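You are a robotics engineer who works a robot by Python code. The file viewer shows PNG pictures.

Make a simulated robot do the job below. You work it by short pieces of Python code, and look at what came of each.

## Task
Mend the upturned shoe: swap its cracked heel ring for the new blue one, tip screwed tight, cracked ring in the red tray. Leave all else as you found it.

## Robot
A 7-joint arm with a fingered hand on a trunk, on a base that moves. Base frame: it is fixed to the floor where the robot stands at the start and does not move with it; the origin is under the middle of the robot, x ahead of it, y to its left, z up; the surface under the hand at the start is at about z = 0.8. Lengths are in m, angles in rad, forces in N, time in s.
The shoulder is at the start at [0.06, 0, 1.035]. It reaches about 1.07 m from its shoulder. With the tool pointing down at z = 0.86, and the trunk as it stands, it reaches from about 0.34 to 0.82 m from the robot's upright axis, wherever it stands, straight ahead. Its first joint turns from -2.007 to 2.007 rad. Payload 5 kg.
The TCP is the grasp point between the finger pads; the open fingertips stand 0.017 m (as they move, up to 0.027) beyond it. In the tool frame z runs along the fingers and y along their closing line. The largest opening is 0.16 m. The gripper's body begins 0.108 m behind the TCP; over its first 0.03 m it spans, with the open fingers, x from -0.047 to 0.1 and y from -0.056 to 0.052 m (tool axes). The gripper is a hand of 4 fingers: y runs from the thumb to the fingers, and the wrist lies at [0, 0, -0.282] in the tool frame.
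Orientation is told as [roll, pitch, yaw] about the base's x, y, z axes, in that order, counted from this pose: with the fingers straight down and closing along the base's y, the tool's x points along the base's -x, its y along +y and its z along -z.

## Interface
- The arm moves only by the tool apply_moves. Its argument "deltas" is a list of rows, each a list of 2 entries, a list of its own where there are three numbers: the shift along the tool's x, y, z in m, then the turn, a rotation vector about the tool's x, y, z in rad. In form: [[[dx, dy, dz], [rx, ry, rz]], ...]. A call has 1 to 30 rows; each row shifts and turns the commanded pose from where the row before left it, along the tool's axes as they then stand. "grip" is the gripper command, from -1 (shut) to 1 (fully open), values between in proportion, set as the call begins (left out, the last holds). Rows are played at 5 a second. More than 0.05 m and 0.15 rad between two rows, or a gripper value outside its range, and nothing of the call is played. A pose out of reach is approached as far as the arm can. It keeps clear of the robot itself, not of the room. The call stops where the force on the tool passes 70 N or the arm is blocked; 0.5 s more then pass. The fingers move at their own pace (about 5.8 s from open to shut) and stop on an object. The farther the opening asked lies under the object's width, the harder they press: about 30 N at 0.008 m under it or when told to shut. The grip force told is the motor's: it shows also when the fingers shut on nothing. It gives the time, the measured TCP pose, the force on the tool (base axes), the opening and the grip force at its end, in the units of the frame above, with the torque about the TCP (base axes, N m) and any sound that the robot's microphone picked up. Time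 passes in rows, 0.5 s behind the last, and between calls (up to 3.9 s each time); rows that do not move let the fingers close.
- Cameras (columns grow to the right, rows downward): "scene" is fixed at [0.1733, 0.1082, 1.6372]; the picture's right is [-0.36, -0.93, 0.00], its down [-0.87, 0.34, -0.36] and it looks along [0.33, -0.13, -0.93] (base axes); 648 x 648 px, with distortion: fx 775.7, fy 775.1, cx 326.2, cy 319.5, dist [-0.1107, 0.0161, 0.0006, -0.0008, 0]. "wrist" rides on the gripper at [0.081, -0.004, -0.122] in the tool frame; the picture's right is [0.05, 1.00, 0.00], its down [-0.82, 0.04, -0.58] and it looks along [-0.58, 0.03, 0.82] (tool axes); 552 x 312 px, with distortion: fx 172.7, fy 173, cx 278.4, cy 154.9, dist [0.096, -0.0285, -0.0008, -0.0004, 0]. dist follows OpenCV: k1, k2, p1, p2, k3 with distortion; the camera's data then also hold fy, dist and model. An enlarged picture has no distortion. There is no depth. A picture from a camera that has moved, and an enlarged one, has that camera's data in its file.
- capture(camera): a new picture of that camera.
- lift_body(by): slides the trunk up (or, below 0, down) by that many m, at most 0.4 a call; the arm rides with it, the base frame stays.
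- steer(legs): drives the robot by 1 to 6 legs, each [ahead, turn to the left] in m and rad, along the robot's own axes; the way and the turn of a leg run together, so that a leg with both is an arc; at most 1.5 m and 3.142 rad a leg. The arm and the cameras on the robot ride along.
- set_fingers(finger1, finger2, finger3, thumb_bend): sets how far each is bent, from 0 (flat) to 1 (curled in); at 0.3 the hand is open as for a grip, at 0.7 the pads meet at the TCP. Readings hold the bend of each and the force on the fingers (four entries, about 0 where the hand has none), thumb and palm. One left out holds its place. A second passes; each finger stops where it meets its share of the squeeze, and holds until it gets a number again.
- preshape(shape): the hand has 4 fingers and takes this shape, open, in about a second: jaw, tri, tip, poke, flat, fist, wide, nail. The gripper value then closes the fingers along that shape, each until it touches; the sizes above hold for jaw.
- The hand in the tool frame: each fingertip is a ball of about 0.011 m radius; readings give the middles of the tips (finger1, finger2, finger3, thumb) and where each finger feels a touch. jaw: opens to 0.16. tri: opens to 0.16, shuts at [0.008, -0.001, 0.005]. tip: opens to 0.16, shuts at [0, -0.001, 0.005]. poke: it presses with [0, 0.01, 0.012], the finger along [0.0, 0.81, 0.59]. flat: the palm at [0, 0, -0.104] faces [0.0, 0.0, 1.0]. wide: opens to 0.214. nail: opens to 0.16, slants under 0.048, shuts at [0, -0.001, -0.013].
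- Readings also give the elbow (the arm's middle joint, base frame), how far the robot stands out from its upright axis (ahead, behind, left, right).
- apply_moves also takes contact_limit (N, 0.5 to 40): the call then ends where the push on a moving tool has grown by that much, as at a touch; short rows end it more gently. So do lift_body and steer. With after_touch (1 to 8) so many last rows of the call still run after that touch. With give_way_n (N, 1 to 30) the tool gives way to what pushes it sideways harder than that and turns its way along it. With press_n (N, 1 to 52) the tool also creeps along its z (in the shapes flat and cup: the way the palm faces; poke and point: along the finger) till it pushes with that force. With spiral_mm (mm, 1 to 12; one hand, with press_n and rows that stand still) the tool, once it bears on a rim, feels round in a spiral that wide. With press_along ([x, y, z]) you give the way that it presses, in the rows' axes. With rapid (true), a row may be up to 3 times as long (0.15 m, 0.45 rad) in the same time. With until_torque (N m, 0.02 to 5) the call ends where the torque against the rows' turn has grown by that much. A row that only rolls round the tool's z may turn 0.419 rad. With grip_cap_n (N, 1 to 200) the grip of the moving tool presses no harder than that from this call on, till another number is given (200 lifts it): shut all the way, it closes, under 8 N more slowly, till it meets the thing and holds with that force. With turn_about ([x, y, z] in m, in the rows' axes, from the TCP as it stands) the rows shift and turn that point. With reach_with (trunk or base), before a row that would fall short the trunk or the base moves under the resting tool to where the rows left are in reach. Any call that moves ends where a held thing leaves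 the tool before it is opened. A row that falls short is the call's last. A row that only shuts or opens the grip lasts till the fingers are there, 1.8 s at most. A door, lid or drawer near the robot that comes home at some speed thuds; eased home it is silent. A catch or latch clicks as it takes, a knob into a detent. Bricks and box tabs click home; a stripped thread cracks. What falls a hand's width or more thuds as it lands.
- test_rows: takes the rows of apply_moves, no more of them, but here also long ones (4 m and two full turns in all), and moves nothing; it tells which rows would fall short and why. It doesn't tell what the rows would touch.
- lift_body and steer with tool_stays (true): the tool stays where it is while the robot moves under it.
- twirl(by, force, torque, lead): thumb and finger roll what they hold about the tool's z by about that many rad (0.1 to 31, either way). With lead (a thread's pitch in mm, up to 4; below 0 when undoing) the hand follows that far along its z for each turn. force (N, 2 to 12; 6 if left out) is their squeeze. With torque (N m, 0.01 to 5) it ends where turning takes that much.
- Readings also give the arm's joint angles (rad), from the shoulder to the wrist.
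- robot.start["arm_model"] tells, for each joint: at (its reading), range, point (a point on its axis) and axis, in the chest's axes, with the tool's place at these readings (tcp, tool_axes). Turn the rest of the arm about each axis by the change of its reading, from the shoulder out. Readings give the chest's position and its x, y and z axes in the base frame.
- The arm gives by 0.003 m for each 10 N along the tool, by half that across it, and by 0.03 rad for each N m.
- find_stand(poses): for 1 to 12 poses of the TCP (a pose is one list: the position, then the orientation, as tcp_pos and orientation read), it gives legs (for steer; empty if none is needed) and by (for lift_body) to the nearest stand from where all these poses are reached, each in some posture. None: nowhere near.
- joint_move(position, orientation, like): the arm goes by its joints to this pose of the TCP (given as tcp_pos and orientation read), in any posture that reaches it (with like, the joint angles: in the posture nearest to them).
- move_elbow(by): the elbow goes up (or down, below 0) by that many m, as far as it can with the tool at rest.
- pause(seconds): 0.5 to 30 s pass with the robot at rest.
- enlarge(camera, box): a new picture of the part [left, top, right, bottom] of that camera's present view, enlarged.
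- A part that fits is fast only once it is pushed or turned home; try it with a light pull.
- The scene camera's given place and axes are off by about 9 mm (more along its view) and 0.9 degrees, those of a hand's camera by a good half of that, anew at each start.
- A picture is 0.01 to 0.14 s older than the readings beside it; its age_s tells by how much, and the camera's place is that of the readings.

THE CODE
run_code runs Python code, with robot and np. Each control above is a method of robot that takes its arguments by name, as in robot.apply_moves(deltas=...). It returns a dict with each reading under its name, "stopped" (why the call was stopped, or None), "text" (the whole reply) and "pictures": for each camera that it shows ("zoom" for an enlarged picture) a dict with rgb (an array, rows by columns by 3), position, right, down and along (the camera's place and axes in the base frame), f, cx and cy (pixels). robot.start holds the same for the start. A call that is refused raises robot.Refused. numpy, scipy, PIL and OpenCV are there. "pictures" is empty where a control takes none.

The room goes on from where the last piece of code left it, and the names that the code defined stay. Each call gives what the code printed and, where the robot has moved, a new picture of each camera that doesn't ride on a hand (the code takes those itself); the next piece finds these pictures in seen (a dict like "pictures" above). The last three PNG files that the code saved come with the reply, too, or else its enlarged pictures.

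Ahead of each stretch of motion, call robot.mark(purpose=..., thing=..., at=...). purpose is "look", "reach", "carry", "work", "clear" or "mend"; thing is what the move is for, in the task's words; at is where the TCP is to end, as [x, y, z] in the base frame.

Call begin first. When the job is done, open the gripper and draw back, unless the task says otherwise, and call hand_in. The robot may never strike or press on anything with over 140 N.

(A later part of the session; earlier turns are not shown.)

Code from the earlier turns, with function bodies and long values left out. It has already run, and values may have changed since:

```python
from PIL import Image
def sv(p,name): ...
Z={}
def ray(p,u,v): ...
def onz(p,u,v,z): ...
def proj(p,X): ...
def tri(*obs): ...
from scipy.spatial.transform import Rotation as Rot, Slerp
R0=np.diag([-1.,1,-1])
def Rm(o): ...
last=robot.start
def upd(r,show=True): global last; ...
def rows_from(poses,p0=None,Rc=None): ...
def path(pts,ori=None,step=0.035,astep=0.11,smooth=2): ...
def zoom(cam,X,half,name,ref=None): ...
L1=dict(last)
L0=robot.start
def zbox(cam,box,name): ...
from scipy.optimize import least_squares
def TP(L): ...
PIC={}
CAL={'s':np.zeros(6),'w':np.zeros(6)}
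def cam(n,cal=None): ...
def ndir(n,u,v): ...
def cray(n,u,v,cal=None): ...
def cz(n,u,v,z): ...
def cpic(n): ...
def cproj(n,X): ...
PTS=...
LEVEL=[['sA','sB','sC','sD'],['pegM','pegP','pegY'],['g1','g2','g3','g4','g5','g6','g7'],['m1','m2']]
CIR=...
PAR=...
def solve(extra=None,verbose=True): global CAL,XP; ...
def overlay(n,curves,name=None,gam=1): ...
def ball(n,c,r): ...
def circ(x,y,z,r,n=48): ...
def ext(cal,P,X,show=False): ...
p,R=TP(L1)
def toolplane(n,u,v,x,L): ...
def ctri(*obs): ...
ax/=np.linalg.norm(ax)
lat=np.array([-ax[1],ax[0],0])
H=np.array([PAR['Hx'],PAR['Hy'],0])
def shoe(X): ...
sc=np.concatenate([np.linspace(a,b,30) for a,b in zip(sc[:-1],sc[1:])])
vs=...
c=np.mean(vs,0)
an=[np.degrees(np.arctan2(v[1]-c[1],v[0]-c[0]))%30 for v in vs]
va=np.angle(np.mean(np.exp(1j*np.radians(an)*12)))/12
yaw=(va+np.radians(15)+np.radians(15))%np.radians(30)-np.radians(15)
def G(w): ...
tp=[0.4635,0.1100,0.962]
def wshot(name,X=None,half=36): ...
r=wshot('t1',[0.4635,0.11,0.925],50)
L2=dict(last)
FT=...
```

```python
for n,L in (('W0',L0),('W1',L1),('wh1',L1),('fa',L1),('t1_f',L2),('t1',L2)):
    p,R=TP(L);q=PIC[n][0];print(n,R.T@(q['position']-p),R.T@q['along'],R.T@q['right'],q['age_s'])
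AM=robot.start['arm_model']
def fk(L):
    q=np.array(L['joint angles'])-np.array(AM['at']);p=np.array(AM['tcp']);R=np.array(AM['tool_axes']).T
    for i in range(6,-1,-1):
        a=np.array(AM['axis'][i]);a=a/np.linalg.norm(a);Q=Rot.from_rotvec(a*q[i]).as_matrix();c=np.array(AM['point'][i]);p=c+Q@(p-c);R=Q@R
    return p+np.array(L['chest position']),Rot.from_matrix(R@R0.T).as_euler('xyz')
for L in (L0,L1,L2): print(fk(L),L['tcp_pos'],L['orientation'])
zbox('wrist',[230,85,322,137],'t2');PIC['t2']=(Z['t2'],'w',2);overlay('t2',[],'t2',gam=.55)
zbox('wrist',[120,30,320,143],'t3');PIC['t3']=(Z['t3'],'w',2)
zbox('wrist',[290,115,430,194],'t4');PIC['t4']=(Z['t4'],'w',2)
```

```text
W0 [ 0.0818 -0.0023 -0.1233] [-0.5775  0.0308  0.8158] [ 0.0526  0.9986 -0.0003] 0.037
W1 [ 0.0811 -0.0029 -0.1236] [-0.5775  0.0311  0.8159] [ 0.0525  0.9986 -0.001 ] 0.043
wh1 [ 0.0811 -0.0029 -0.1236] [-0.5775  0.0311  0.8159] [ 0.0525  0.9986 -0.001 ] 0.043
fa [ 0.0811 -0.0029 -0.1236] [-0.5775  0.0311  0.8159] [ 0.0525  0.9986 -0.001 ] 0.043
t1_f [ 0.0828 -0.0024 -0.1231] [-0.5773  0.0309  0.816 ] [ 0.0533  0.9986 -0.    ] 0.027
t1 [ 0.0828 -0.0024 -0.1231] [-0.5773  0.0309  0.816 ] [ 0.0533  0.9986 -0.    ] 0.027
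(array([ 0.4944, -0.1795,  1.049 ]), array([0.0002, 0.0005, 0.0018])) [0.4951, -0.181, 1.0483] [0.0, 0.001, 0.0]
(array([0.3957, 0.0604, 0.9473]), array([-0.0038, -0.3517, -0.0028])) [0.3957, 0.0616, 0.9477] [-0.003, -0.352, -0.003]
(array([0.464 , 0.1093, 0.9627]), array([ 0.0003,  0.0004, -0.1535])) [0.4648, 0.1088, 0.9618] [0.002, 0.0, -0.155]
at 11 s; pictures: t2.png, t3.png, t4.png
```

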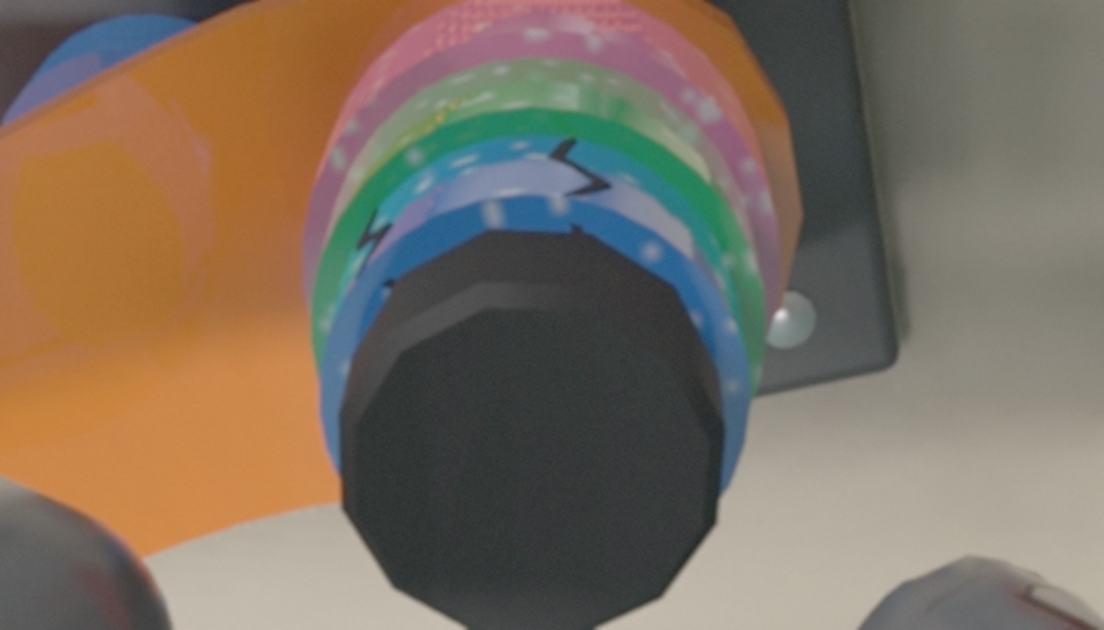

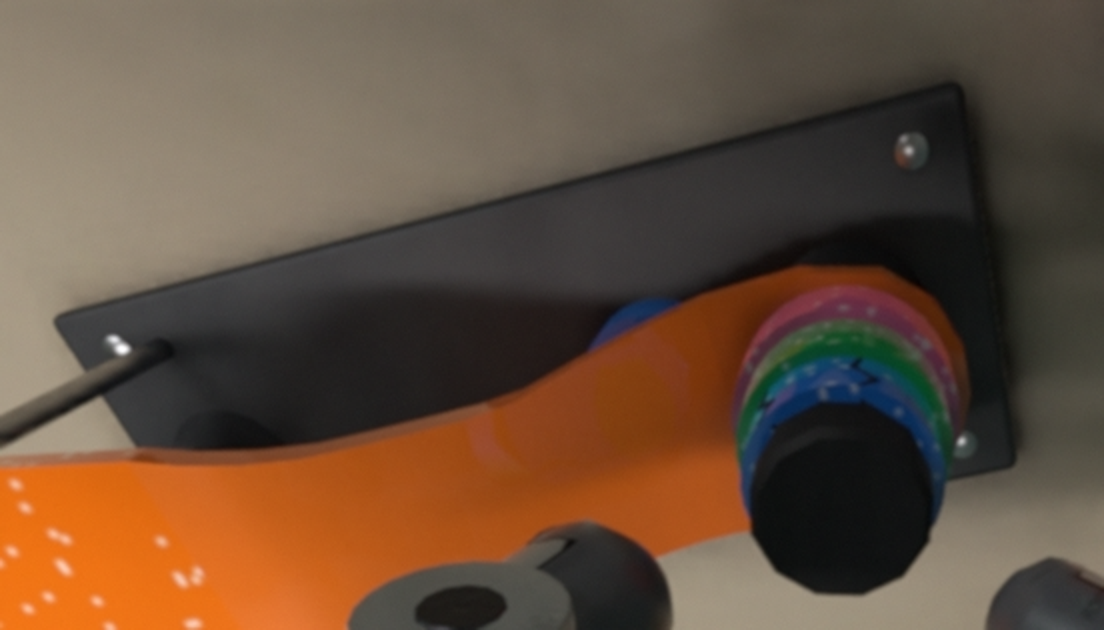

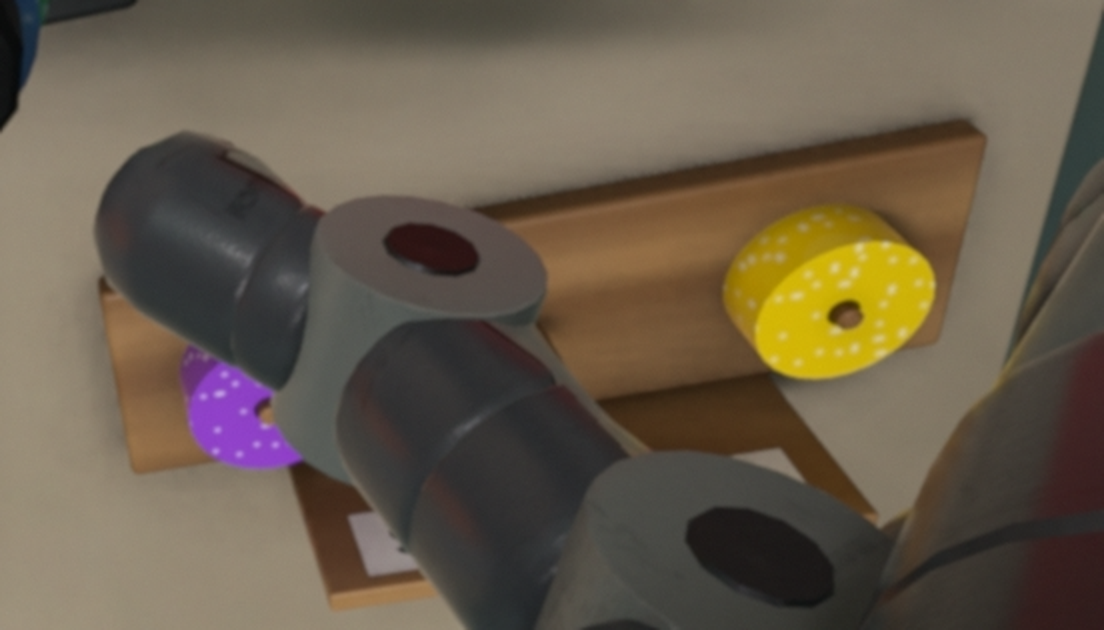

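```python
MT=np.array([0.081,-0.004,-0.122])
_al=np.array([-0.5775,0.0309,0.8159]);_ri=np.array([0.0527,0.9986,-0.0004]);AT=np.array([_ri,np.cross(_al,_ri),_al]).T
U,_,Vt=np.linalg.svd(AT);AT=U@Vt
def tpose(q):
    A=np.array([q['right'],q['down'],q['along']]).T;U,_,Vt=np.linalg.svd(A);R=U@Vt@AT.T
    return np.array(q['position'])-R@MT,R
def ext(cal,P,X,show=False):
    r=[]
    for n,L,i,rad,pp in FT:
        p,R=tpose(PIC[n][0]);c=p+R@np.array(L['fingertips'][i]);o,A=cam(n,cal);ee=[]
        for u,v in pp:
            d=A@ndir(n,u,v);ee.append(np.linalg.norm(np.cross(c-o,d))-rad)
        if show: print(n,i,np.round(np.array(ee)*1000,1))
        r+=list(np.array(ee)/0.0015)
    return r
PTS['tip'][-1]=('t2',530,468);PTS['sC'][-1]=('t2',788,320);PTS['sA'][-1]=('t3',911,151);PTS['sB'][-1]=('t3',117,346);PTS['pegY'][-1]=('t4',849,320)
CIR[('H','zb1','rb')].append(('t2',[(535,194),(440,213),(630,216),(360,280),(705,283),(321,400),(750,405)]))
CIR[('H','zg1','rg')].append(('t2',[(540,108),(430,133),(650,137),(345,215),(735,225),(311,330),(766,330)]))
CIR[('H','zp1','rg')]=[('t2',[(540,57),(440,80),(640,80)]),('wh1',[(510,178),(430,197),(590,196)]),('h6',[(335,419)])]
solve(ext,True);ext(CAL,PAR,XP,True)
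for n in ('W0','W1','t1'): 
    p,R=tpose(PIC[n][0]);print(p,Rot.from_matrix(R@R0.T).as_euler('xyz'))
```

```text
{'s': array([ 0.0002, -0.0056, -0.0026,  0.0045,  0.004 , -0.0035]), 'w': array([ 0.003 ,  0.0034,  0.0018,  0.0027,  0.0056, -0.0106])} [0.0024 0.0028 0.0026 0.0036 0.0029 0.0022 0.0006 0.0007 0.001  0.0033
 0.0021 0.0019]
{'Hx': (0.4599, 0.0005), 'Hy': (0.111, 0.0005), 'Nx': (0.4661, 0.0009), 'Ny': (0.0596, 0.0006), 'zb1': (0.9159, 0.0005), 'zg1': (0.9003, 0.0005), 'zp1': (0.8847, 0.0005), 'zs': (0.8685, 0.0007), 'zpl': (0.8135, 0.0009), 'zn1': (0.8297, 0.001), 'rb': (0.0186, 0.0001), 'rg': (0.0212, 0.0002), 'rp': (0.0238, 0.0002), 'rf': (0.0216, 0.0004), 'rn': (0.0187, 0.0003), 'zt': (0.9285, 0.0005), 'rt': (0.0164, 0.0002)}
{'sA': array([0.42  , 0.13  , 0.8126]), 'sB': array([ 0.4477, -0.0866,  0.8125]), 'sC': array([0.4948, 0.1398, 0.8126]), 'sD': array([ 0.523 , -0.0773,  0.8125]), 'pegM': array([0.5935, 0.2482, 0.8309]), 'pegP': array([0.6015, 0.184 , 0.8309]), 'pegY': array([0.5848, 0.3122, 0.8309]), 'tip': array([0.4601, 0.1109, 0.9282]), 'g1': array([ 0.6256, -0.1578,  0.8137]), 'g2': array([ 0.5776, -0.1973,  0.8137]), 'g3': array([ 0.6788, -0.2454,  0.8137]), 'g4': array([ 0.6099, -0.3333,  0.8137]), 'g5': array([ 0.6111, -0.3874,  0.8137]), 'g6': array([ 0.5856, -0.2741,  0.8137]), 'g7': array([ 0.7587, -0.4909,  0.8137]), 'm1': array([ 0.4546, -0.277 ,  0.8264]), 'm2': array([ 0.4959, -0.2642,  0.8264])}
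('sA', 'all', [-0.3, 0.3])
('sA', 'heel', [0.3, 0.5])
('sA', 'w2', [-0.9, 2.4])
('sA', 'wc1', [1.1, 1.7])
('sA', 'wb1', [-1.5, -4.2])
('sA', 't3', [0.6, 1.1])
('sB', 'all', [0.3, 1.1])
('sB', 'w2', [2.5, 0.5])
('sB', 'wc1', [0.4, -0.3])
('sB', 't3', [-1.4, 3.2])
('sC', 'h6', [-0.2, 0.2])
('sC', 'heel', [-0.2, -0.1])
('sC', 't2', [-3.3, -0.3])
('sD', 'w2', [1.3, 0.3])
('sD', 'wc1', [-0.4, 0.7])
('sD', 'wt1', [-0.4, -0.4])
('pegM', 'r6', [0.0, 0.7])
('pegM', 'rack', [-0.4, -1.5])
('pegM', 'wh1', [-1.2, -1.9])
('pegP', 'r6', [0.1, 0.0])
('pegP', 'wh1', [0.4, 0.7])
('pegY', 'rack', [0.2, 0.2])
('pegY', 'w1', [0.3, 0.2])
('pegY', 't4', [0.4, 1.1])
('tip', 'h6', [-0.1, 1.2])
('tip', 'wh1', [-0.8, -1.5])
('tip', 'w2', [2.5, 1.3])
('tip', 't2', [-0.5, 3.2])
('g1', 'S1', [-0.1, -0.6])
('g1', 'w3', [0.2, -1.2])
('g2', 'S1', [0.7, 0.2])
('g2', 'w3', [0.8, 0.9])
('g3', 'S1', [0.4, -0.1])
('g3', 'w3', [0.8, 0.1])
('g4', 'S1', [1.0, 0.5])
('g4', 'hand', [1.5, 0.2])
('g4', 'w3', [1.7, 2.9])
('g4', 'wt1', [1.9, -0.2])
('g5', 'hand', [-0.7, -0.1])
('g5', 'w3', [-0.4, -0.3])
('g5', 'wt1', [-0.9, 0.4])
('g6', 'hand', [-0.4, -0.7])
('g6', 'w3', [-0.7, -0.5])
('g6', 'wt1', [0.2, -2.6])
('g7', 'S1', [-1.6, 0.2])
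('g7', 'wt1', [-1.2, 1.4])
('m1', 'hand', [0.3, -0.5])
('m1', 'w3', [2.5, -1.0])
('m2', 'hand', [0.4, 0.1])
('m2', 'wt1', [0.4, 0.0])
('H', 'zb1', 'wh1', [-0.0, 0.3, 0.3, -0.0, -0.5, -0.5, 0.2])
('H', 'zb1', 'h6', [0.3, 0.5, 0.5, 0.2, 0.4, 0.3, 0.0, 0.2, 0.1])
('H', 'zb1', 't1', [-0.2, -0.3, 0.0, -0.2, 0.2])
('H', 'zb1', 't2', [-0.0, -0.0, 0.0, -0.3, -0.4, -0.2, 0.1])
('H', 'zg1', 'wh1', [-0.1, 0.3, -0.1, -0.4, -0.2])
('H', 'zg1', 'h6', [-0.1, -0.2, -0.3])
('H', 'zg1', 'wh1', [0.2, 0.5, -0.4, 0.1, 0.2])
('H', 'zg1', 'h6', [0.3, 0.2, 0.2, -0.2, -0.2, 0.1])
('H', 'zg1', 't2', [-0.1, -0.2, -0.0, -0.5, -0.2, -0.3, 0.1])
('H', 'zp1', 'wh1', [0.3, -0.0, -0.4, 0.2, -0.2])
('H', 'zp1', 'h6', [0.1, 0.0, 0.3, -0.3, -0.0])
('H', 'zs', 'wh1', [0.1, 0.3, -1.0])
('H', 'zs', 'h6', [0.1, 0.1, -0.1])
('H', 'zpl', 'wb1', [0.2, 0.3, -0.7, -0.3, 0.1])
('H', 'zpl', 'b6', [0.0, -0.0, 0.1])
('N', 'zn1', 'wb1', [0.2, 0.3, 0.1, 0.1, -0.1])
('N', 'zn1', 'b6', [-0.3, 0.0, 0.1, 0.1, -0.0])
('N', 'zpl', 'wb1', [0.1, -0.1, 0.0, -0.4, -0.1])
('N', 'zpl', 'b6', [-0.2, 0.3, 0.4, -0.2, -0.1])
('H', 'zt', 't1', [-0.5, -0.4, -0.5, -0.7, -0.7, -0.6])
('H', 'zt', 'h6', [0.0, 0.2, 0.3, 0.2, 0.1, -0.1])
('H', 'zt', 'wh1', [0.1, 0.9, 0.2, 0.1, 0.5, 0.7, 0.1])
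('H', 'zp1', 't2', [0.1, 0.1, 0.3])
('H', 'zp1', 'wh1', [0.0, -0.1, -0.6])
('H', 'zp1', 'h6', [0.3])
fa 0 [-1.1 -1.5 -0.7 -0.1  0.4  0.7  0.7]
fb 1 [-0.9 -0.9 -0.4 -0.2  0.   0.2]
fb 2 [-0.9 -1.3 -0.6 -0.4 -0.2 -0.2]
fc 3 [-1.1 -1.2 -0.7 -0.4 -0.3 -0.1]
t1 3 [-0.6 -0.5 -0.8 -0.6 -0.5]
t1 1 [ 0.3 -0.3  0.3 -0.1 -0.1]
[ 0.4943 -0.1793  1.0496] [-0.      0.001  -0.0001]
[0.395  0.0627 0.9492] [-0.0024 -0.352  -0.0032]
[0.4633 0.1107 0.9629] [ 0.0016  0.0002 -0.1544]
at 11 s; pictures: none, as the robot has not moved
```

```python
def sync():
    global last
    p,R=tpose(robot.capture(camera='wrist')['pictures']['wrist'])
    last=dict(last);last['tcp_pos']=p;last['orientation']=Rot.from_matrix(R@R0.T).as_euler('xyz');return p,R
def go(pts,ori=None,step=0.03,astep=0.11,hold=0,**kw):
    sync();rows=path(pts,ori,step,astep)+[[[0,0,0],[0,0,0]]]*hold
    r=upd(robot.apply_moves(deltas=rows,**kw));p,R=sync();print('pose',p,last['orientation'])
    if 'sound' in r['text'] or 'touch' in r['text']: print([l for l in r['text'].split('\n') if 'sound' in l or 'touch' in l])
    return r
go([[0.4613,0.1115,0.948],[0.4613,0.1115,0.9288]],[0,0,yaw],step=0.01)
L3=dict(last);wshot('t5',[0.461,0.111,0.922],36)
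overlay('t5',[circ(PAR['Hx'],PAR['Hy'],PAR['zt'],PAR['rt']),circ(PAR['Hx'],PAR['Hy'],PAR['zb1'],PAR['rb']),circ(PAR['Hx'],PAR['Hy'],PAR['zg1'],PAR['rg'])]+[ball('t5',TP(L3)[0]+TP(L3)[1]@np.array(L3['fingertips'][i]),rr) for i,rr in ((1,.011),(3,.013))],'t5',gam=.6)
print(L3['fingertips'])
```

```text
{'stopped': None, 'time_s': 12.2, 'tcp_pos': [0.4634, 0.1102, 0.9278], 'orientation': [0.002, -0.002, -0.155], 'contact_force': [0.0, 0.7, 0.7], 'moment': [-0.04, 0.03, 0.01], 'gripper_width': 0.0491, 'grasp_force': 0.1, 'finger forces': [0.0, 0.1, 0.0, 0.0, 0.1, 0.0]}
pose [0.4625 0.1118 0.9288] [ 0.0016 -0.0027 -0.1548]
[[0.0304, 0.1218, -0.0128], [-0.0002, 0.0351, 0.0061], [-0.0301, 0.1223, -0.0133], [0.0005, -0.037, 0.0043]]
at 12 s; pictures: scene, wfull.png, t5.png
```

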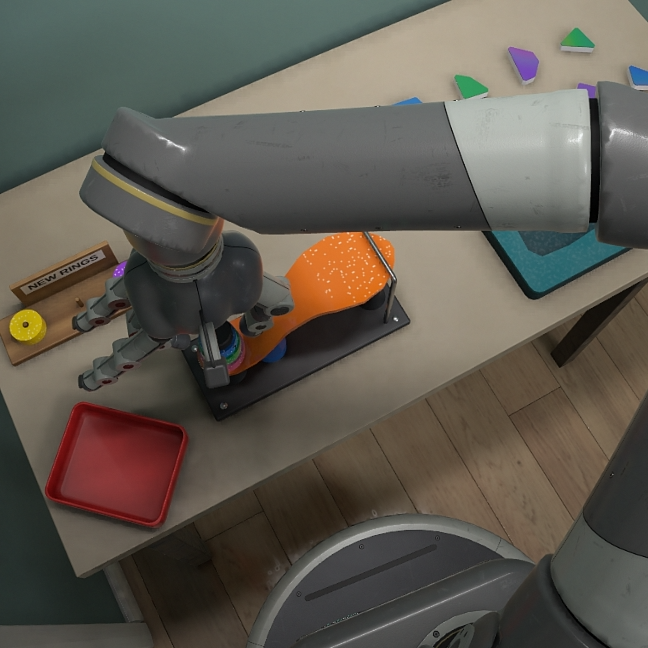

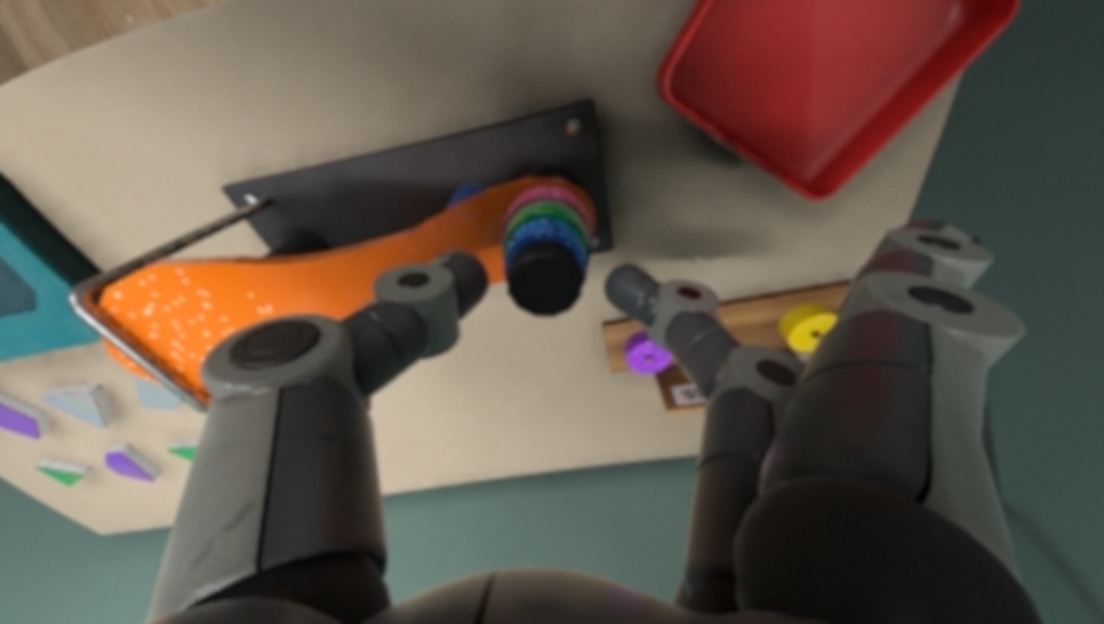

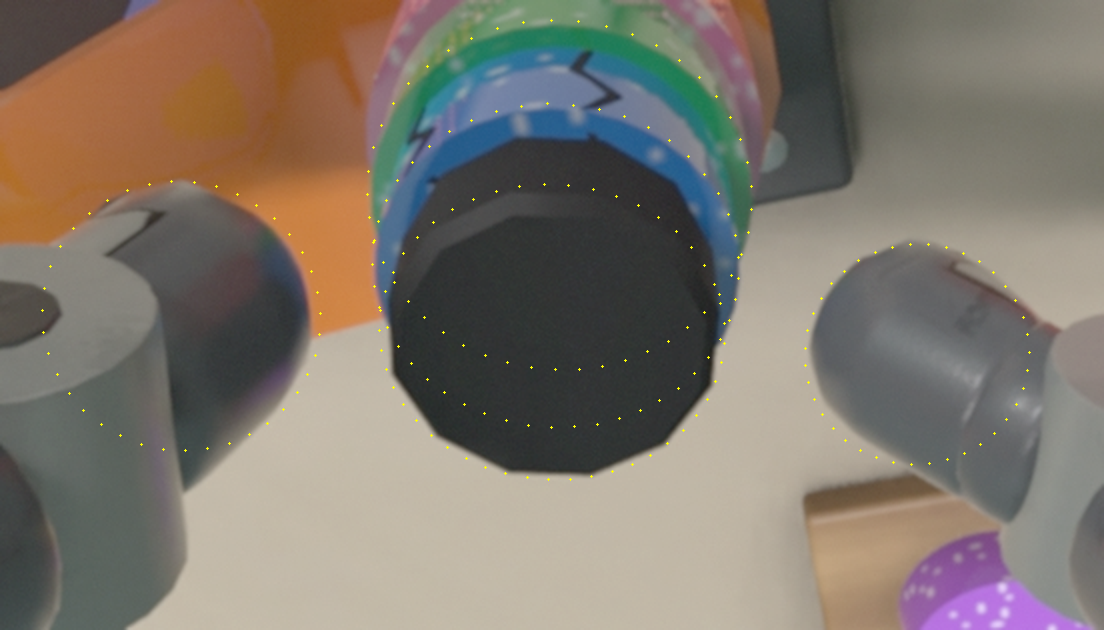

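```python
go([[0.4609,0.1113,0.9288]],None,grip=G(0.04))
robot.mark(purpose='work',thing='heel tip',at=[0.461,0.111,0.935])
r=upd(robot.twirl(by=-6.28,force=9,lead=-2.0));print(r['text']);print(sync())
def heelshot(n,half=36,dz=0):
    wshot(n,[0.461,0.111,0.922+dz],half)
    overlay(n,[circ(PAR['Hx'],PAR['Hy'],PAR['zt']+dz,PAR['rt']),circ(PAR['Hx'],PAR['Hy'],PAR['zb1'],PAR['rb'])],n,gam=.6)
heelshot('t6')
```

```text
{'stopped': None, 'time_s': 13.5, 'tcp_pos': [0.4628, 0.1101, 0.9276], 'orientation': [0.002, 0.0, -0.155], 'contact_force': [1.1, -0.2, -0.8], 'moment': [0.04, 0.01, 0.04], 'gripper_width': 0.04, 'grasp_force': 0.1, 'finger forces': [0.1, 0.0, 0.1, 0.1, 0.0, 0.1]}
pose [0.4611 0.1108 0.9297] [ 0.002  -0.0024 -0.1545]
{'stopped': None, 'time_s': 43.9, 'tcp_pos': [0.463, 0.1107, 0.9299], 'orientation': [0.001, 0.002, -0.152], 'contact_force': [-0.1, -0.1, -0.3], 'moment': [-0.04, 0.01, 0.0], 'gripper_width': 0.0392, 'grasp_force': 0.1, 'finger forces': [0.0, 0.1, 0.0, 0.1, 0.0, 0.0]}
time_s: 43.9
tcp_pos: [0.463, 0.1107, 0.9299]
orientation: [0.001, 0.002, -0.152]
contact_force: [-0.1, -0.1, -0.3]
mean force: [0.15, -0.1, -0.3]
moment: [-0.04, 0.01, 0.0]
gripper_width: 0.0392
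grasp_force: 0.1
shape: tip
bend: [0.01, 0.59, 0.02, 0.6]
finger forces: [0.0, 0.1, 0.0, 0.1, 0.0, 0.0]
fingertips: [[0.0307, 0.1242, -0.0135], [-0.0001, 0.0324, 0.0066], [-0.0299, 0.1235, -0.014], [0.0, -0.0332, 0.0037]]
joint angles: [0.983, 0.538, 1.51, 2.11, -0.967, 1.276, -0.939]
elbow: [0.2054, -0.1451, 1.3671]
trunk travel left (down, up): [-0.645, 0.345]
robot x, y, heading: [-0.0015, 0.0014, -0.007]
stands out: [0.526, 0.302, 0.345, 0.345]
chest position: [0.0001, -0.0002, 1.0357]
chest axes: [[1.0, 0.0, -0.0001], [0.0, 1.0, 0.0], [0.0001, 0.0, 1.0]]
fingers rolled: -6.283
strokes: 4
(array([0.4625, 0.1096, 0.9295]), array([[-0.9884,  0.1516, -0.0016],
       [ 0.1516,  0.9884,  0.0014],
       [ 0.0018,  0.0011, -1.    ]]))
at 44 s; pictures: scene, wfull.png, t6.png
```

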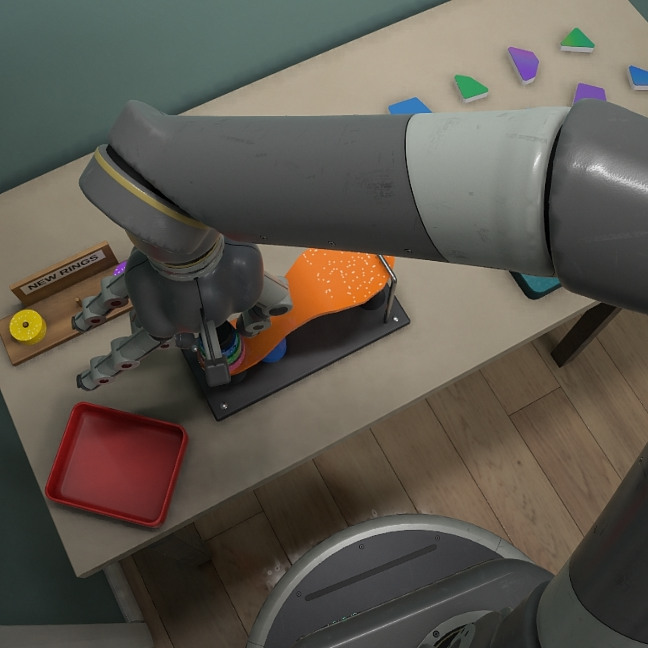

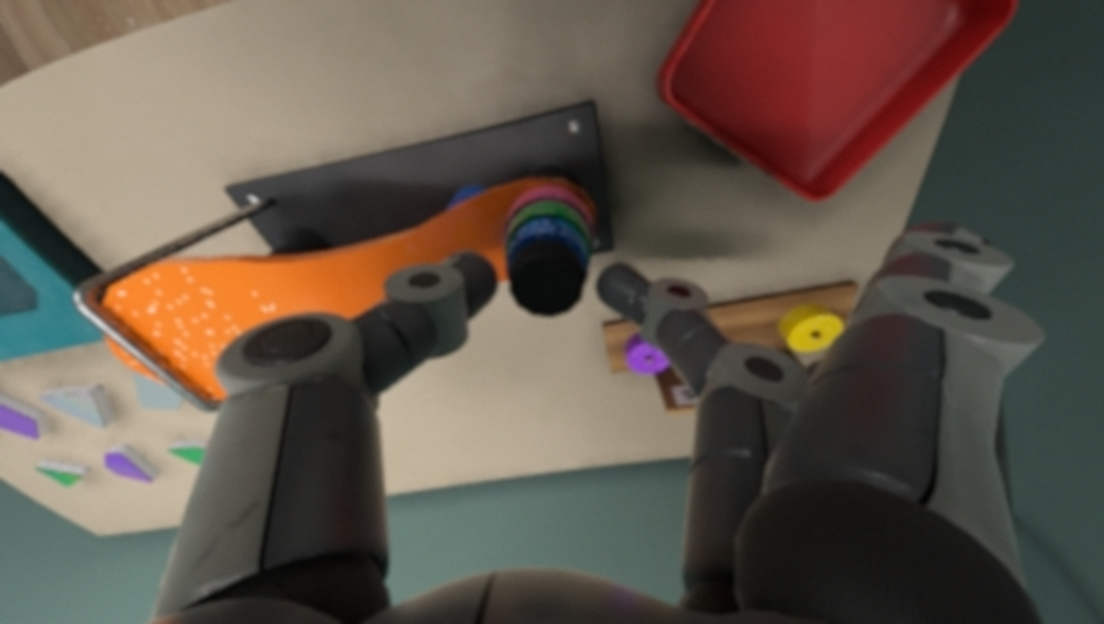

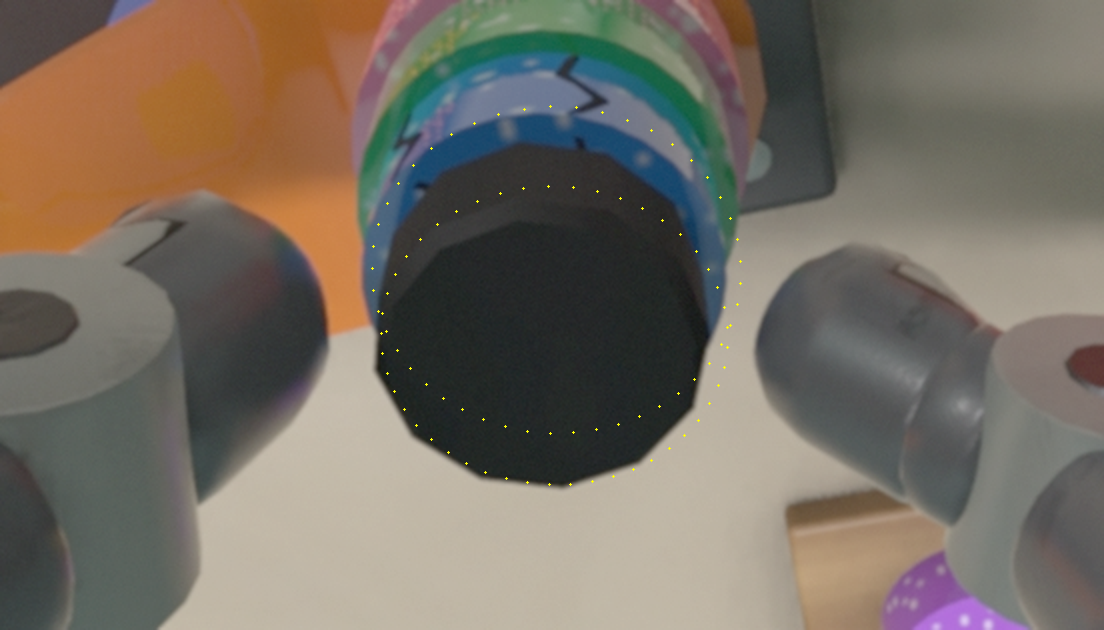

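```python
def sync():
    global last
    r=robot.capture(camera='wrist');p,R=tpose(r['pictures']['wrist'])
    pf,of=fk(r);oc=Rot.from_matrix(R@R0.T).as_euler('xyz')
    p=(p+np.array(r['tcp_pos'])+2*pf)/4;o=(oc+of)/2
    last=dict(r);last['tcp_pos']=p;last['orientation']=o;return p,Rm(o)
r=upd(robot.twirl(by=-12.57,force=8,lead=-1.25));print(r['text']);print(sync())
heelshot('t7')
```

```text
{'stopped': None, 'time_s': 97.5, 'tcp_pos': [0.4634, 0.1098, 0.9309], 'orientation': [0.002, 0.004, -0.129], 'contact_force': [-1.0, 0.7, -0.7], 'moment': [0.02, 0.01, 0.0], 'gripper_width': 0.0358, 'grasp_force': 0.0, 'finger forces': [0.0, 0.0, 0.1, 0.0, 0.0, 0.1]}
time_s: 97.5
tcp_pos: [0.4634, 0.1098, 0.9309]
orientation: [0.002, 0.004, -0.129]
contact_force: [-1.0, 0.7, -0.7]
mean force: [-0.14, -0.28, -0.36]
moment: [0.02, 0.01, 0.0]
gripper_width: 0.0358
grasp_force: 0.0
shape: tip
bend: [0.04, 0.61, 0.04, 0.61]
finger forces: [0.0, 0.0, 0.1, 0.0, 0.0, 0.1]
fingertips: [[0.0297, 0.122, -0.0121], [-0.0005, 0.0293, 0.0056], [-0.0294, 0.1225, -0.013], [0.0004, -0.0316, 0.0053]]
joint angles: [0.674, 0.185, 1.012, 2.107, -0.489, 1.108, -1.3]
elbow: [0.1542, -0.034, 1.4123]
trunk travel left (down, up): [-0.645, 0.345]
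robot x, y, heading: [-0.0015, 0.0014, -0.007]
stands out: [0.523, 0.302, 0.345, 0.345]
chest position: [-0.0, -0.0001, 1.0357]
chest axes: [[1.0, 0.0, 0.0], [0.0, 1.0, -0.0001], [0.0, 0.0001, 1.0]]
fingers rolled: -12.566
strokes: 6
Traceback (most recent call last):
  File "code18", line 7, in <module>
    r=upd(robot.twirl(by=-12.57,force=8,lead=-1.25));print(r['text']);print(sync())
                                                                            ~~~~^^
  File "code18", line 4, in sync
    pf,of=fk(r);oc=Rot.from_matrix(R@R0.T).as_euler('xyz')
          ~~^^^
  File "code14", line 5, in fk
    q=np.array(L['joint angles'])-np.array(AM['at']);p=np.array(AM['tcp']);R=np.array(AM['tool_axes']).T
               ~^^^^^^^^^^^^^^^^
KeyError: 'joint angles'
at 98 s; pictures: scene
```

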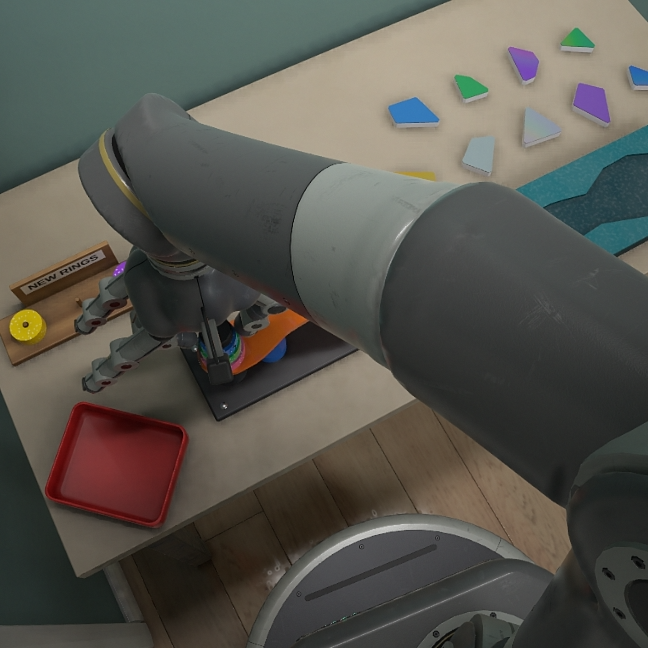

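```python
raw=r
def upd(r,show=True):
    global last,raw
    last=raw=r
    if show: print({k:r.get(k) for k in ('stopped','time_s','tcp_pos','orientation','contact_force','mean force','moment','gripper_width','grasp_force','finger forces')})
    return r
def sync():
    global last
    p,R=tpose(robot.capture(camera='wrist')['pictures']['wrist'])
    pf,of=fk(raw);oc=Rot.from_matrix(R@R0.T).as_euler('xyz')
    p=(p+np.array(raw['tcp_pos'])+2*pf)/4;o=(oc+of)/2
    last=dict(raw);last['tcp_pos']=p;last['orientation']=o;return p,Rm(o)
print(sync(),fk(raw));heelshot('t7')
```

```text
(array([0.463 , 0.11  , 0.9314]), array([[-0.9916,  0.1289, -0.0035],
       [ 0.1289,  0.9916,  0.0031],
       [ 0.0038,  0.0026, -1.    ]])) (array([0.4632, 0.1095, 0.9317]), array([ 0.0025,  0.0031, -0.1288]))
at 98 s; pictures: wfull.png, t7.png
```

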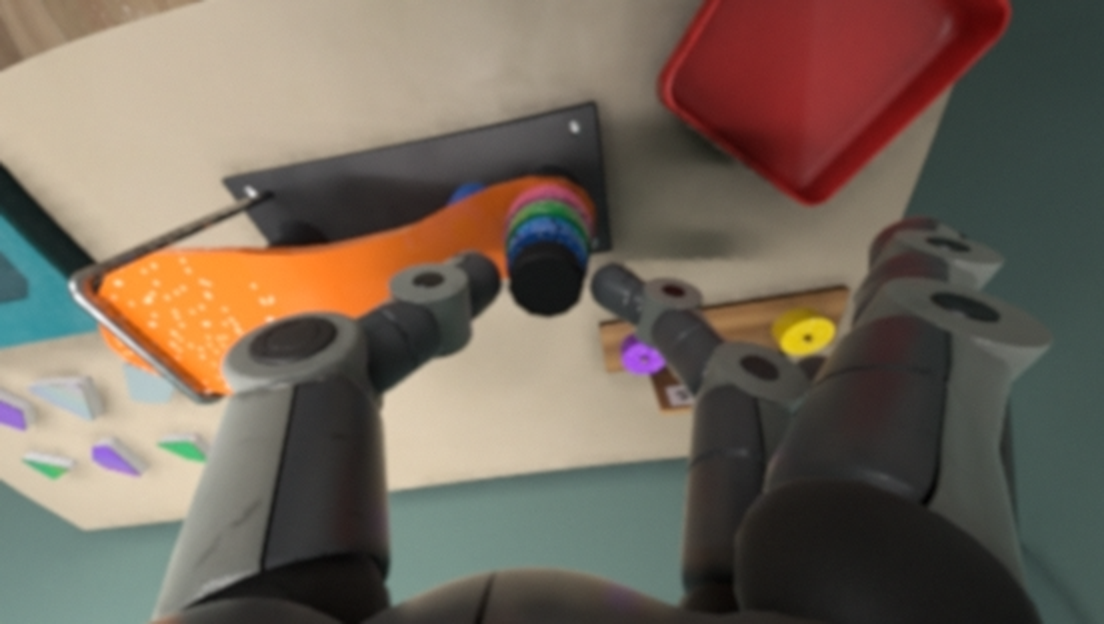

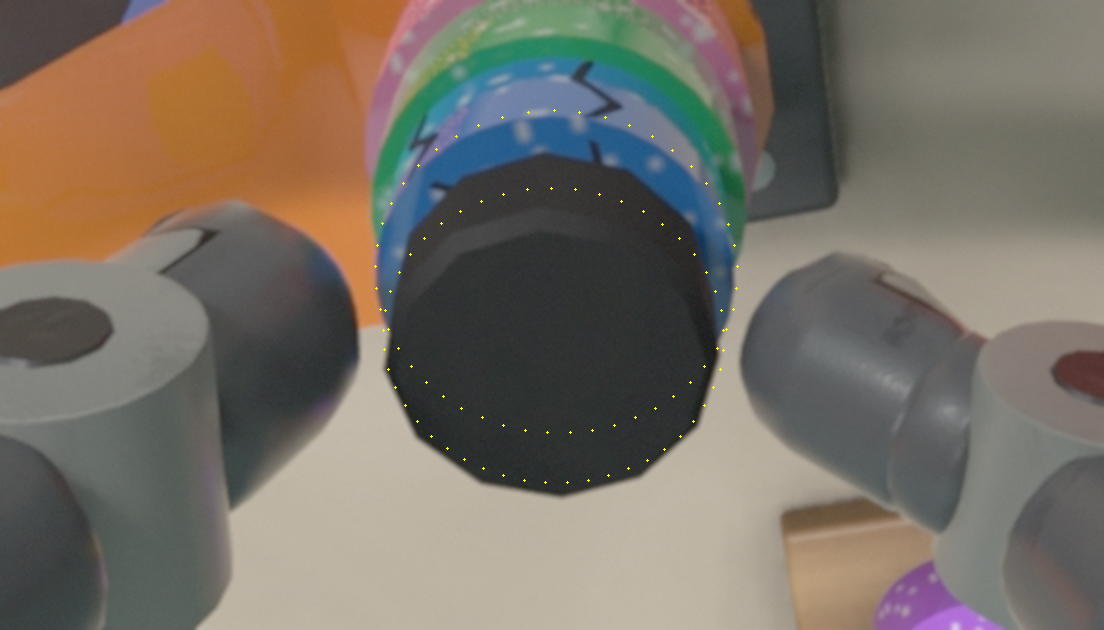

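```python
r=upd(robot.twirl(by=-18.85,force=8,lead=-0.9));print(r['text']);print(sync())
heelshot('t8')
```

```text
{'stopped': 'it has come off its thread and is still held', 'time_s': 126.9, 'tcp_pos': [0.4609, 0.1138, 0.9356], 'orientation': [0.007, -0.008, 1.626], 'contact_force': [-0.2, -0.2, -0.6], 'mean force': None, 'moment': [0.0, -0.03, 0.0], 'gripper_width': 0.0277, 'grasp_force': 3.9, 'finger forces': [0.0, 3.2, 0.1, 0.0, 3.3, 0.0]}
time_s: 126.9
tcp_pos: [0.4609, 0.1138, 0.9356]
orientation: [0.007, -0.008, 1.626]
contact_force: [-0.2, -0.2, -0.6]
moment: [0.0, -0.03, 0.0]
gripper_width: 0.0277
grasp_force: 3.9
shape: tip
bend: [0.17, 0.64, 0.17, 0.63]
finger forces: [0.0, 3.2, 0.1, 0.0, 3.3, 0.0]
fingertips: [[0.0299, 0.107, -0.0024], [-0.0005, 0.0229, 0.0066], [-0.0299, 0.107, -0.0009], [0.0001, -0.026, 0.0034]]
touch: [-, [0.0018, 0.0148, 0.0049], -, [0.0033, -0.0156, 0.0029]]
joint angles: [0.787, 0.222, 1.159, 2.098, -0.546, 1.14, -3.009]
elbow: [0.1564, -0.0442, 1.4082]
trunk travel left (down, up): [-0.645, 0.345]
robot x, y, heading: [-0.0015, 0.0014, -0.007]
stands out: [0.543, 0.302, 0.345, 0.345]
chest position: [-0.0005, -0.0002, 1.0364]
chest axes: [[1.0, 0.0001, 0.0], [-0.0001, 1.0, -0.0001], [0.0, 0.0001, 1.0]]
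fingers rolled: -8.029
strokes: 4
stopped: it has come off its thread and is still held
(array([0.461 , 0.1144, 0.937 ]), array([[ 0.0544, -0.9985, -0.008 ],
       [-0.9985, -0.0545,  0.0056],
       [-0.006 ,  0.0077, -1.    ]]))
at 127 s; pictures: scene, wfull.png, t8.png
```

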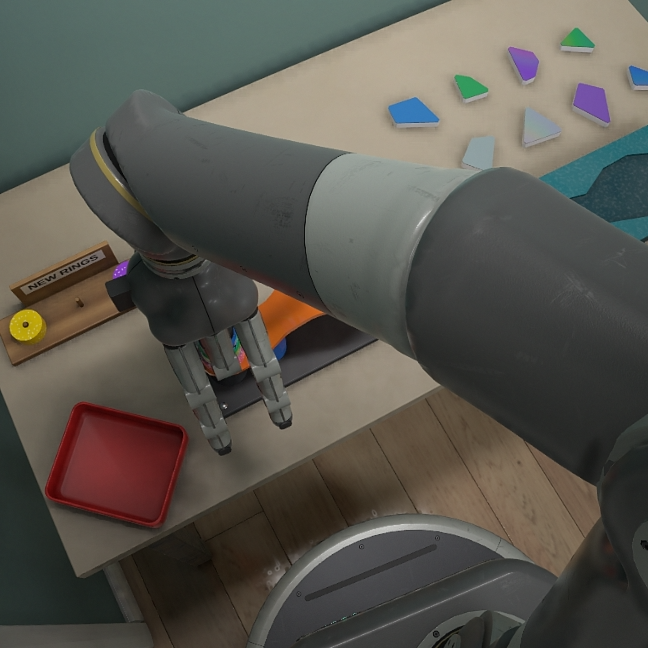

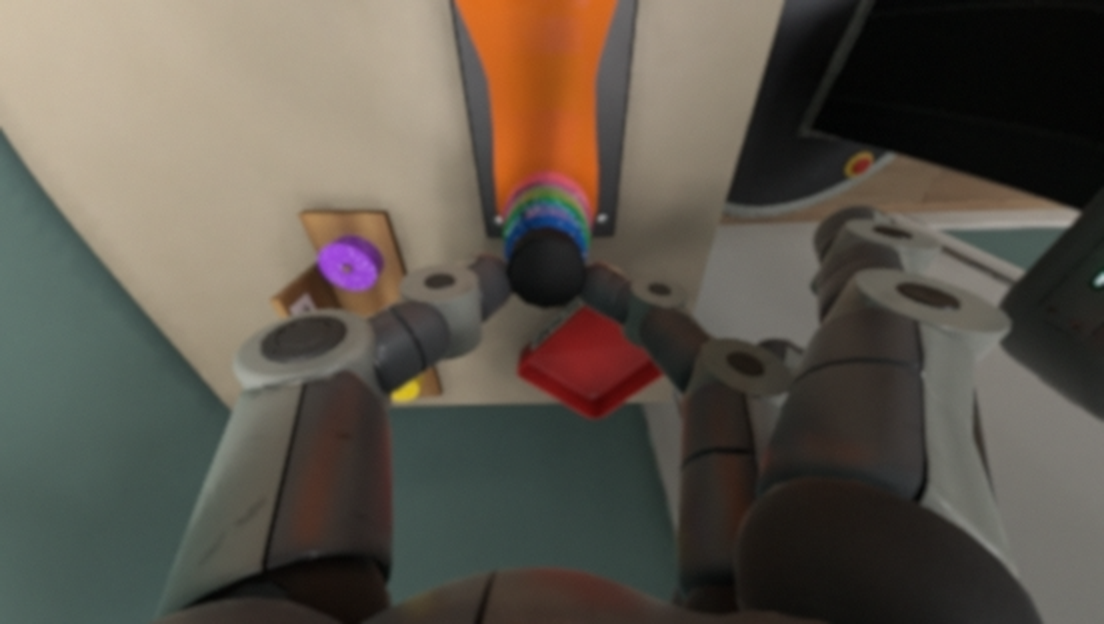

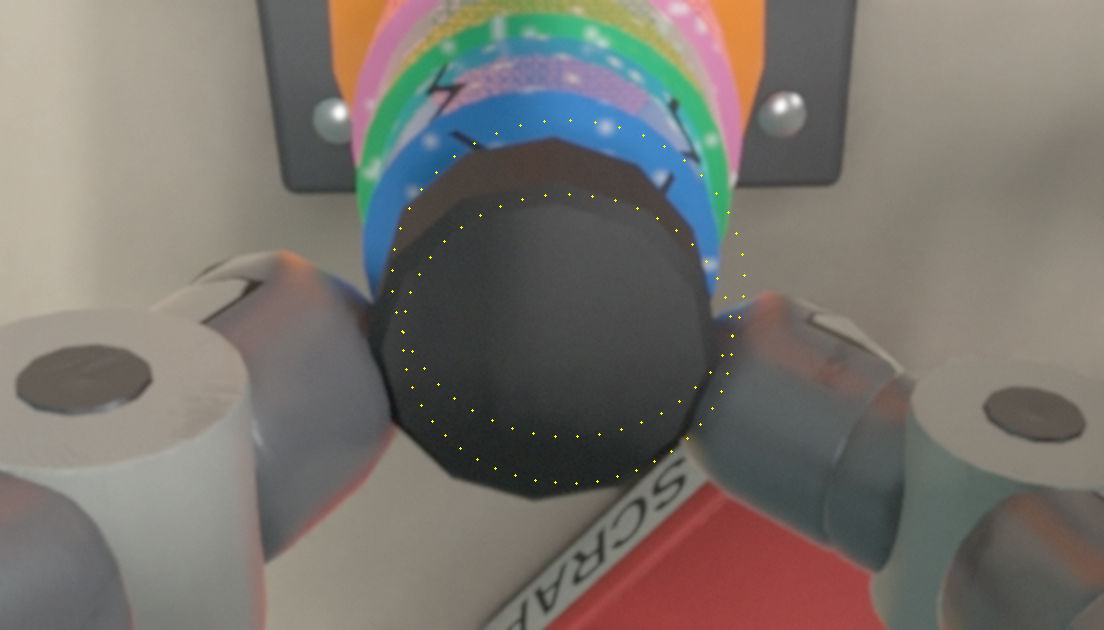

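```python
L8=dict(last)
CIR[('H','zb1','rb')]+=[('t8',[(545,91),(470,106),(620,106),(400,158),(690,165),(364,245),(720,245)]),('t5',[(552,108),(470,127),(640,128),(376,270),(738,275)]),('t7',[(552,116),(470,135),(640,136),(378,275),(734,280)])]
CIR[('H','zg1','rg')]+=[('t8',[(545,14),(450,35),(640,37),(357,190),(733,190)]),('t5',[(560,26),(371,195),(750,205)]),('t7',[(560,35),(372,205),(747,210)])]
PTS['sC'].append(('t8',335,121));PTS['sA'].append(('t8',782,115));PTS['pegP'].append(('t8_f',346,268));PTS['tip'].append(('t5',552,340))
CIR.pop(('H','zt','rt'));ZT=PAR.pop('zt');RT=PAR.pop('rt')
def vkey(n): return tuple(np.round(PIC[n][0]['position'],4))
VOFF={}
def cam(n,cal=None,off=True):
    cal=cal or CAL;p,k,s=PIC[n];e=cal[k]
    if '_A' not in p:
        U,_,Vt=np.linalg.svd(np.array([p['right'],p['down'],p['along']]).T);p['_A']=U@Vt
    A=p['_A'];o=np.array(p['position'])+A@e[:3];A=A@Rot.from_rotvec(e[3:]).as_matrix()
    v=cal.get(vkey(n)) if off else None
    if v is not None: o=o+v[:3];A=Rot.from_rotvec(v[3:]).as_matrix()@A
    return o,A
def ext(cal,P,X,show=False):
    r=[]
    for n,L,i,rad,pp in FT:
        p,R=tpose(PIC[n][0]);c=p+R@np.array(L['fingertips'][i]);o,A=cam(n,cal,False);ee=[]
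        for u,v in pp:
            d=A@ndir(n,u,v);ee.append(np.linalg.norm(np.cross(c-o,d))-rad)
        if show: print(n,i,np.round(np.array(ee)*1000,1))
        r+=list(np.array(ee)/0.0025)
    return r
def solve(extra=None,verbose=True):
    global CAL,XP
    names=list(PTS);keys=list(PAR)
    used={o[0] for v in PTS.values() for o in v}|{o[0] for v in CIR.values() for o in v}
    views=sorted({vkey(n) for n in used if PIC[n][1]=='w'})
    X0=[XP[k] if k in XP else ctri(*PTS[k])[0] for k in names];nv=6*len(views)
    x0=np.r_[CAL['s'],CAL['w'],[PAR[k] for k in keys],np.ravel(X0),np.zeros(nv)]
    def un(x):
        cal={'s':x[:6],'w':x[6:12]};cal.update(zip(views,x[-nv:].reshape(-1,6)))
        return cal,dict(zip(keys,x[12:])),dict(zip(names,x[12+len(keys):-nv].reshape(-1,3)))
    def f(x,lab=None):
        cal,P,X=un(x);C={n:cam(n,cal) for n in used}
        r=list(x[:6]/[.005,.005,.008,.009,.009,.009])+list(x[6:12]/[.003,.003,.004,.005,.005,.005])+list((x[-nv:].reshape(-1,6)/([.0008]*3+[.0015]*3)).ravel())
        for k in names:
            for n,u,v in PTS[k]:
                o,A=C[n];c=A.T@(X[k]-o);d=ndir(n,u,v);F=PIC[n][0]['f']*PIC[n][2];e=(c[:2]/c[2]-d[:2]/d[2])*F
                r+=list(e/np.hypot(1.5,F*(0.0015 if PIC[n][1]=='w' else 0)))
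                if lab is not None: lab.append((k,n,np.round(e,1).tolist()))
        for g in LEVEL:
            z=np.array([X[k][2] for k in g]);r+=list((z-z.mean())/0.0002)
        for (c,zn,rn),L in CIR.items():
            for n,pp in L:
                o,A=C[n];ee=[]
                for u,v in pp:
                    d=A@ndir(n,u,v);q=o+d*(P[zn]-o[2])/d[2];ee.append(np.hypot(q[0]-P[c+'x'],q[1]-P[c+'y'])-P[rn])
                r+=list(np.array(ee)/0.0005)
                if lab is not None: lab.append((c,zn,n,np.round(np.array(ee)*1000,1).tolist()))
        r+=[(X['tip'][0]-P['Hx'])/.0004,(X['tip'][1]-P['Hy'])/.0004]
        if extra: r+=list(extra(cal,P,X))
        return np.array(r)
    s=least_squares(f,x0,x_scale=0.01)
    x=s.x;sd=np.sqrt(np.diag(np.linalg.pinv(s.jac.T@s.jac)))
    CAL,P,XP=un(x);PAR.update(P)
    print(CAL['s'],CAL['w'],sd[:12]);print({k:(round(float(PAR[k]),4),round(float(e),4)) for k,e in zip(keys,sd[12:])});print({k:XP[k] for k in('sA','sB','sC','tip','pegM')})
    for v in views: print(np.array(v),CAL[v])
    if verbose:
        lab=[];f(x,lab)
        for l in lab: print(l)
solve(ext,False);ext(CAL,PAR,XP,True)
p,R=tpose(PIC['t8'][0]);print('cam in tool',R.T@(cam('t8',None,False)[0]-p))
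print('tray rim',[cz('b',*q,0.826) for q in [(200,50),(468,115),(405,345),(118,275)]])
print('tray floor',[cz('b',*q,0.806) for q in [(218,80),(440,135),(385,320),(158,268)]])
print('rack',[cz('rack',*q,0.812) for q in [(538,114),(612,252),(55,520)]])
```

```text
[ 0.0001 -0.0055 -0.0038  0.0056  0.0045  0.0016] [ 0.0037  0.0029  0.0033 -0.0005  0.0006 -0.0082] [0.0021 0.0022 0.0029 0.0026 0.0025 0.0028 0.0006 0.0007 0.001  0.0025
 0.0023 0.0023]
{'Hx': (0.4624, 0.0006), 'Hy': (0.1106, 0.0005), 'Nx': (0.4686, 0.0008), 'Ny': (0.0589, 0.0006), 'zb1': (0.9128, 0.0011), 'zg1': (0.8971, 0.0011), 'zp1': (0.8814, 0.0011), 'zs': (0.8652, 0.0012), 'zpl': (0.8098, 0.0014), 'zn1': (0.8261, 0.0015), 'rb': (0.0188, 0.0001), 'rg': (0.0213, 0.0001), 'rp': (0.024, 0.0002), 'rf': (0.0216, 0.0003), 'rn': (0.0188, 0.0003)}
{'sA': array([0.422 , 0.1298, 0.81  ]), 'sB': array([ 0.4489, -0.0881,  0.81  ]), 'sC': array([0.4975, 0.1394, 0.81  ]), 'tip': array([0.4624, 0.1104, 0.9253]), 'pegM': array([0.5976, 0.248 , 0.8276])}
[0.2769 0.0594 1.0358] [-0.0004 -0.0002 -0.0012 -0.0009  0.0008  0.0003]
[0.3815 0.1202 1.0506] [ 0.0001 -0.0002  0.0005 -0.0001 -0.0001 -0.    ]
[0.3821 0.1171 1.0537] [ 0.0001 -0.0001  0.0002 -0.0001 -0.0001 -0.    ]
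[0.3826 0.119  1.0849] [ 0.0005 -0.0002  0.0003  0.0001 -0.0006  0.0003]
[ 0.4134 -0.1833  1.1717] [-0.0002  0.0002  0.0001  0.0002  0.0002 -0.0006]
[0.4706 0.0334 1.059 ] [-0.0002  0.0004 -0.      0.0003  0.      0.0003]
fa 0 [-0.2 -0.5 -0.   0.2  0.3  0.2 -0.1]
fb 1 [-0.   0.   0.3  0.2 -0.1 -0.3]
fb 2 [ 0.  -0.3  0.2  0.1 -0.1 -0.4]
fc 3 [-0.5 -0.7 -0.1  0.1  0.1  0.1]
t1 3 [-0.4 -0.3 -0.6 -0.5 -0.5]
t1 1 [ 0.5  0.   0.4 -0.1 -0.3]
cam in tool [ 0.0769 -0.0001 -0.1209]
tray rim [array([0.4802, 0.2794, 0.826 ]), array([0.4051, 0.1713, 0.826 ]), array([0.3162, 0.2286, 0.826 ]), array([0.392 , 0.3399, 0.826 ])]
tray floor [array([0.4701, 0.2793, 0.806 ]), array([0.4063, 0.1881, 0.806 ]), array([0.3335, 0.2369, 0.806 ]), array([0.3937, 0.3277, 0.806 ])]
rack [array([0.6358, 0.1531, 0.812 ]), array([0.5774, 0.1445, 0.812 ]), array([0.5518, 0.3395, 0.812 ])]
at 127 s; pictures: none, as the robot has not moved
```

```python
robot.mark(purpose='carry',thing='heel tip',at=[0.515,0.21,0.82])
p,R=sync()
r=go([p+[0,0,0.048]],None,step=0.01)
print(r.get('touch'))
wshot('t9',[0.4624,0.1106,0.925],36);overlay('t9',[],'t9',gam=.7)
```

```text
{'stopped': None, 'time_s': 128.8, 'tcp_pos': [0.4624, 0.1143, 0.9849], 'orientation': [0.006, -0.008, 1.626], 'contact_force': [0.2, 0.1, -0.9], 'mean force': None, 'moment': [0.03, 0.03, -0.01], 'gripper_width': 0.0254, 'grasp_force': 13.3, 'finger forces': [0.0, 11.9, 0.0, 0.0, 11.7, 0.1]}
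pose [0.4615 0.1141 0.9856] [ 0.0072 -0.0062  1.6245]
['touch: [-, [0.002, 0.0156, 0.0043], -, [0.0034, -0.0149, 0.0027]]']
[None, [0.002, 0.0156, 0.0043], None, [0.0034, -0.0149, 0.0027]]
at 129 s; pictures: scene, wfull.png, t9.png
```

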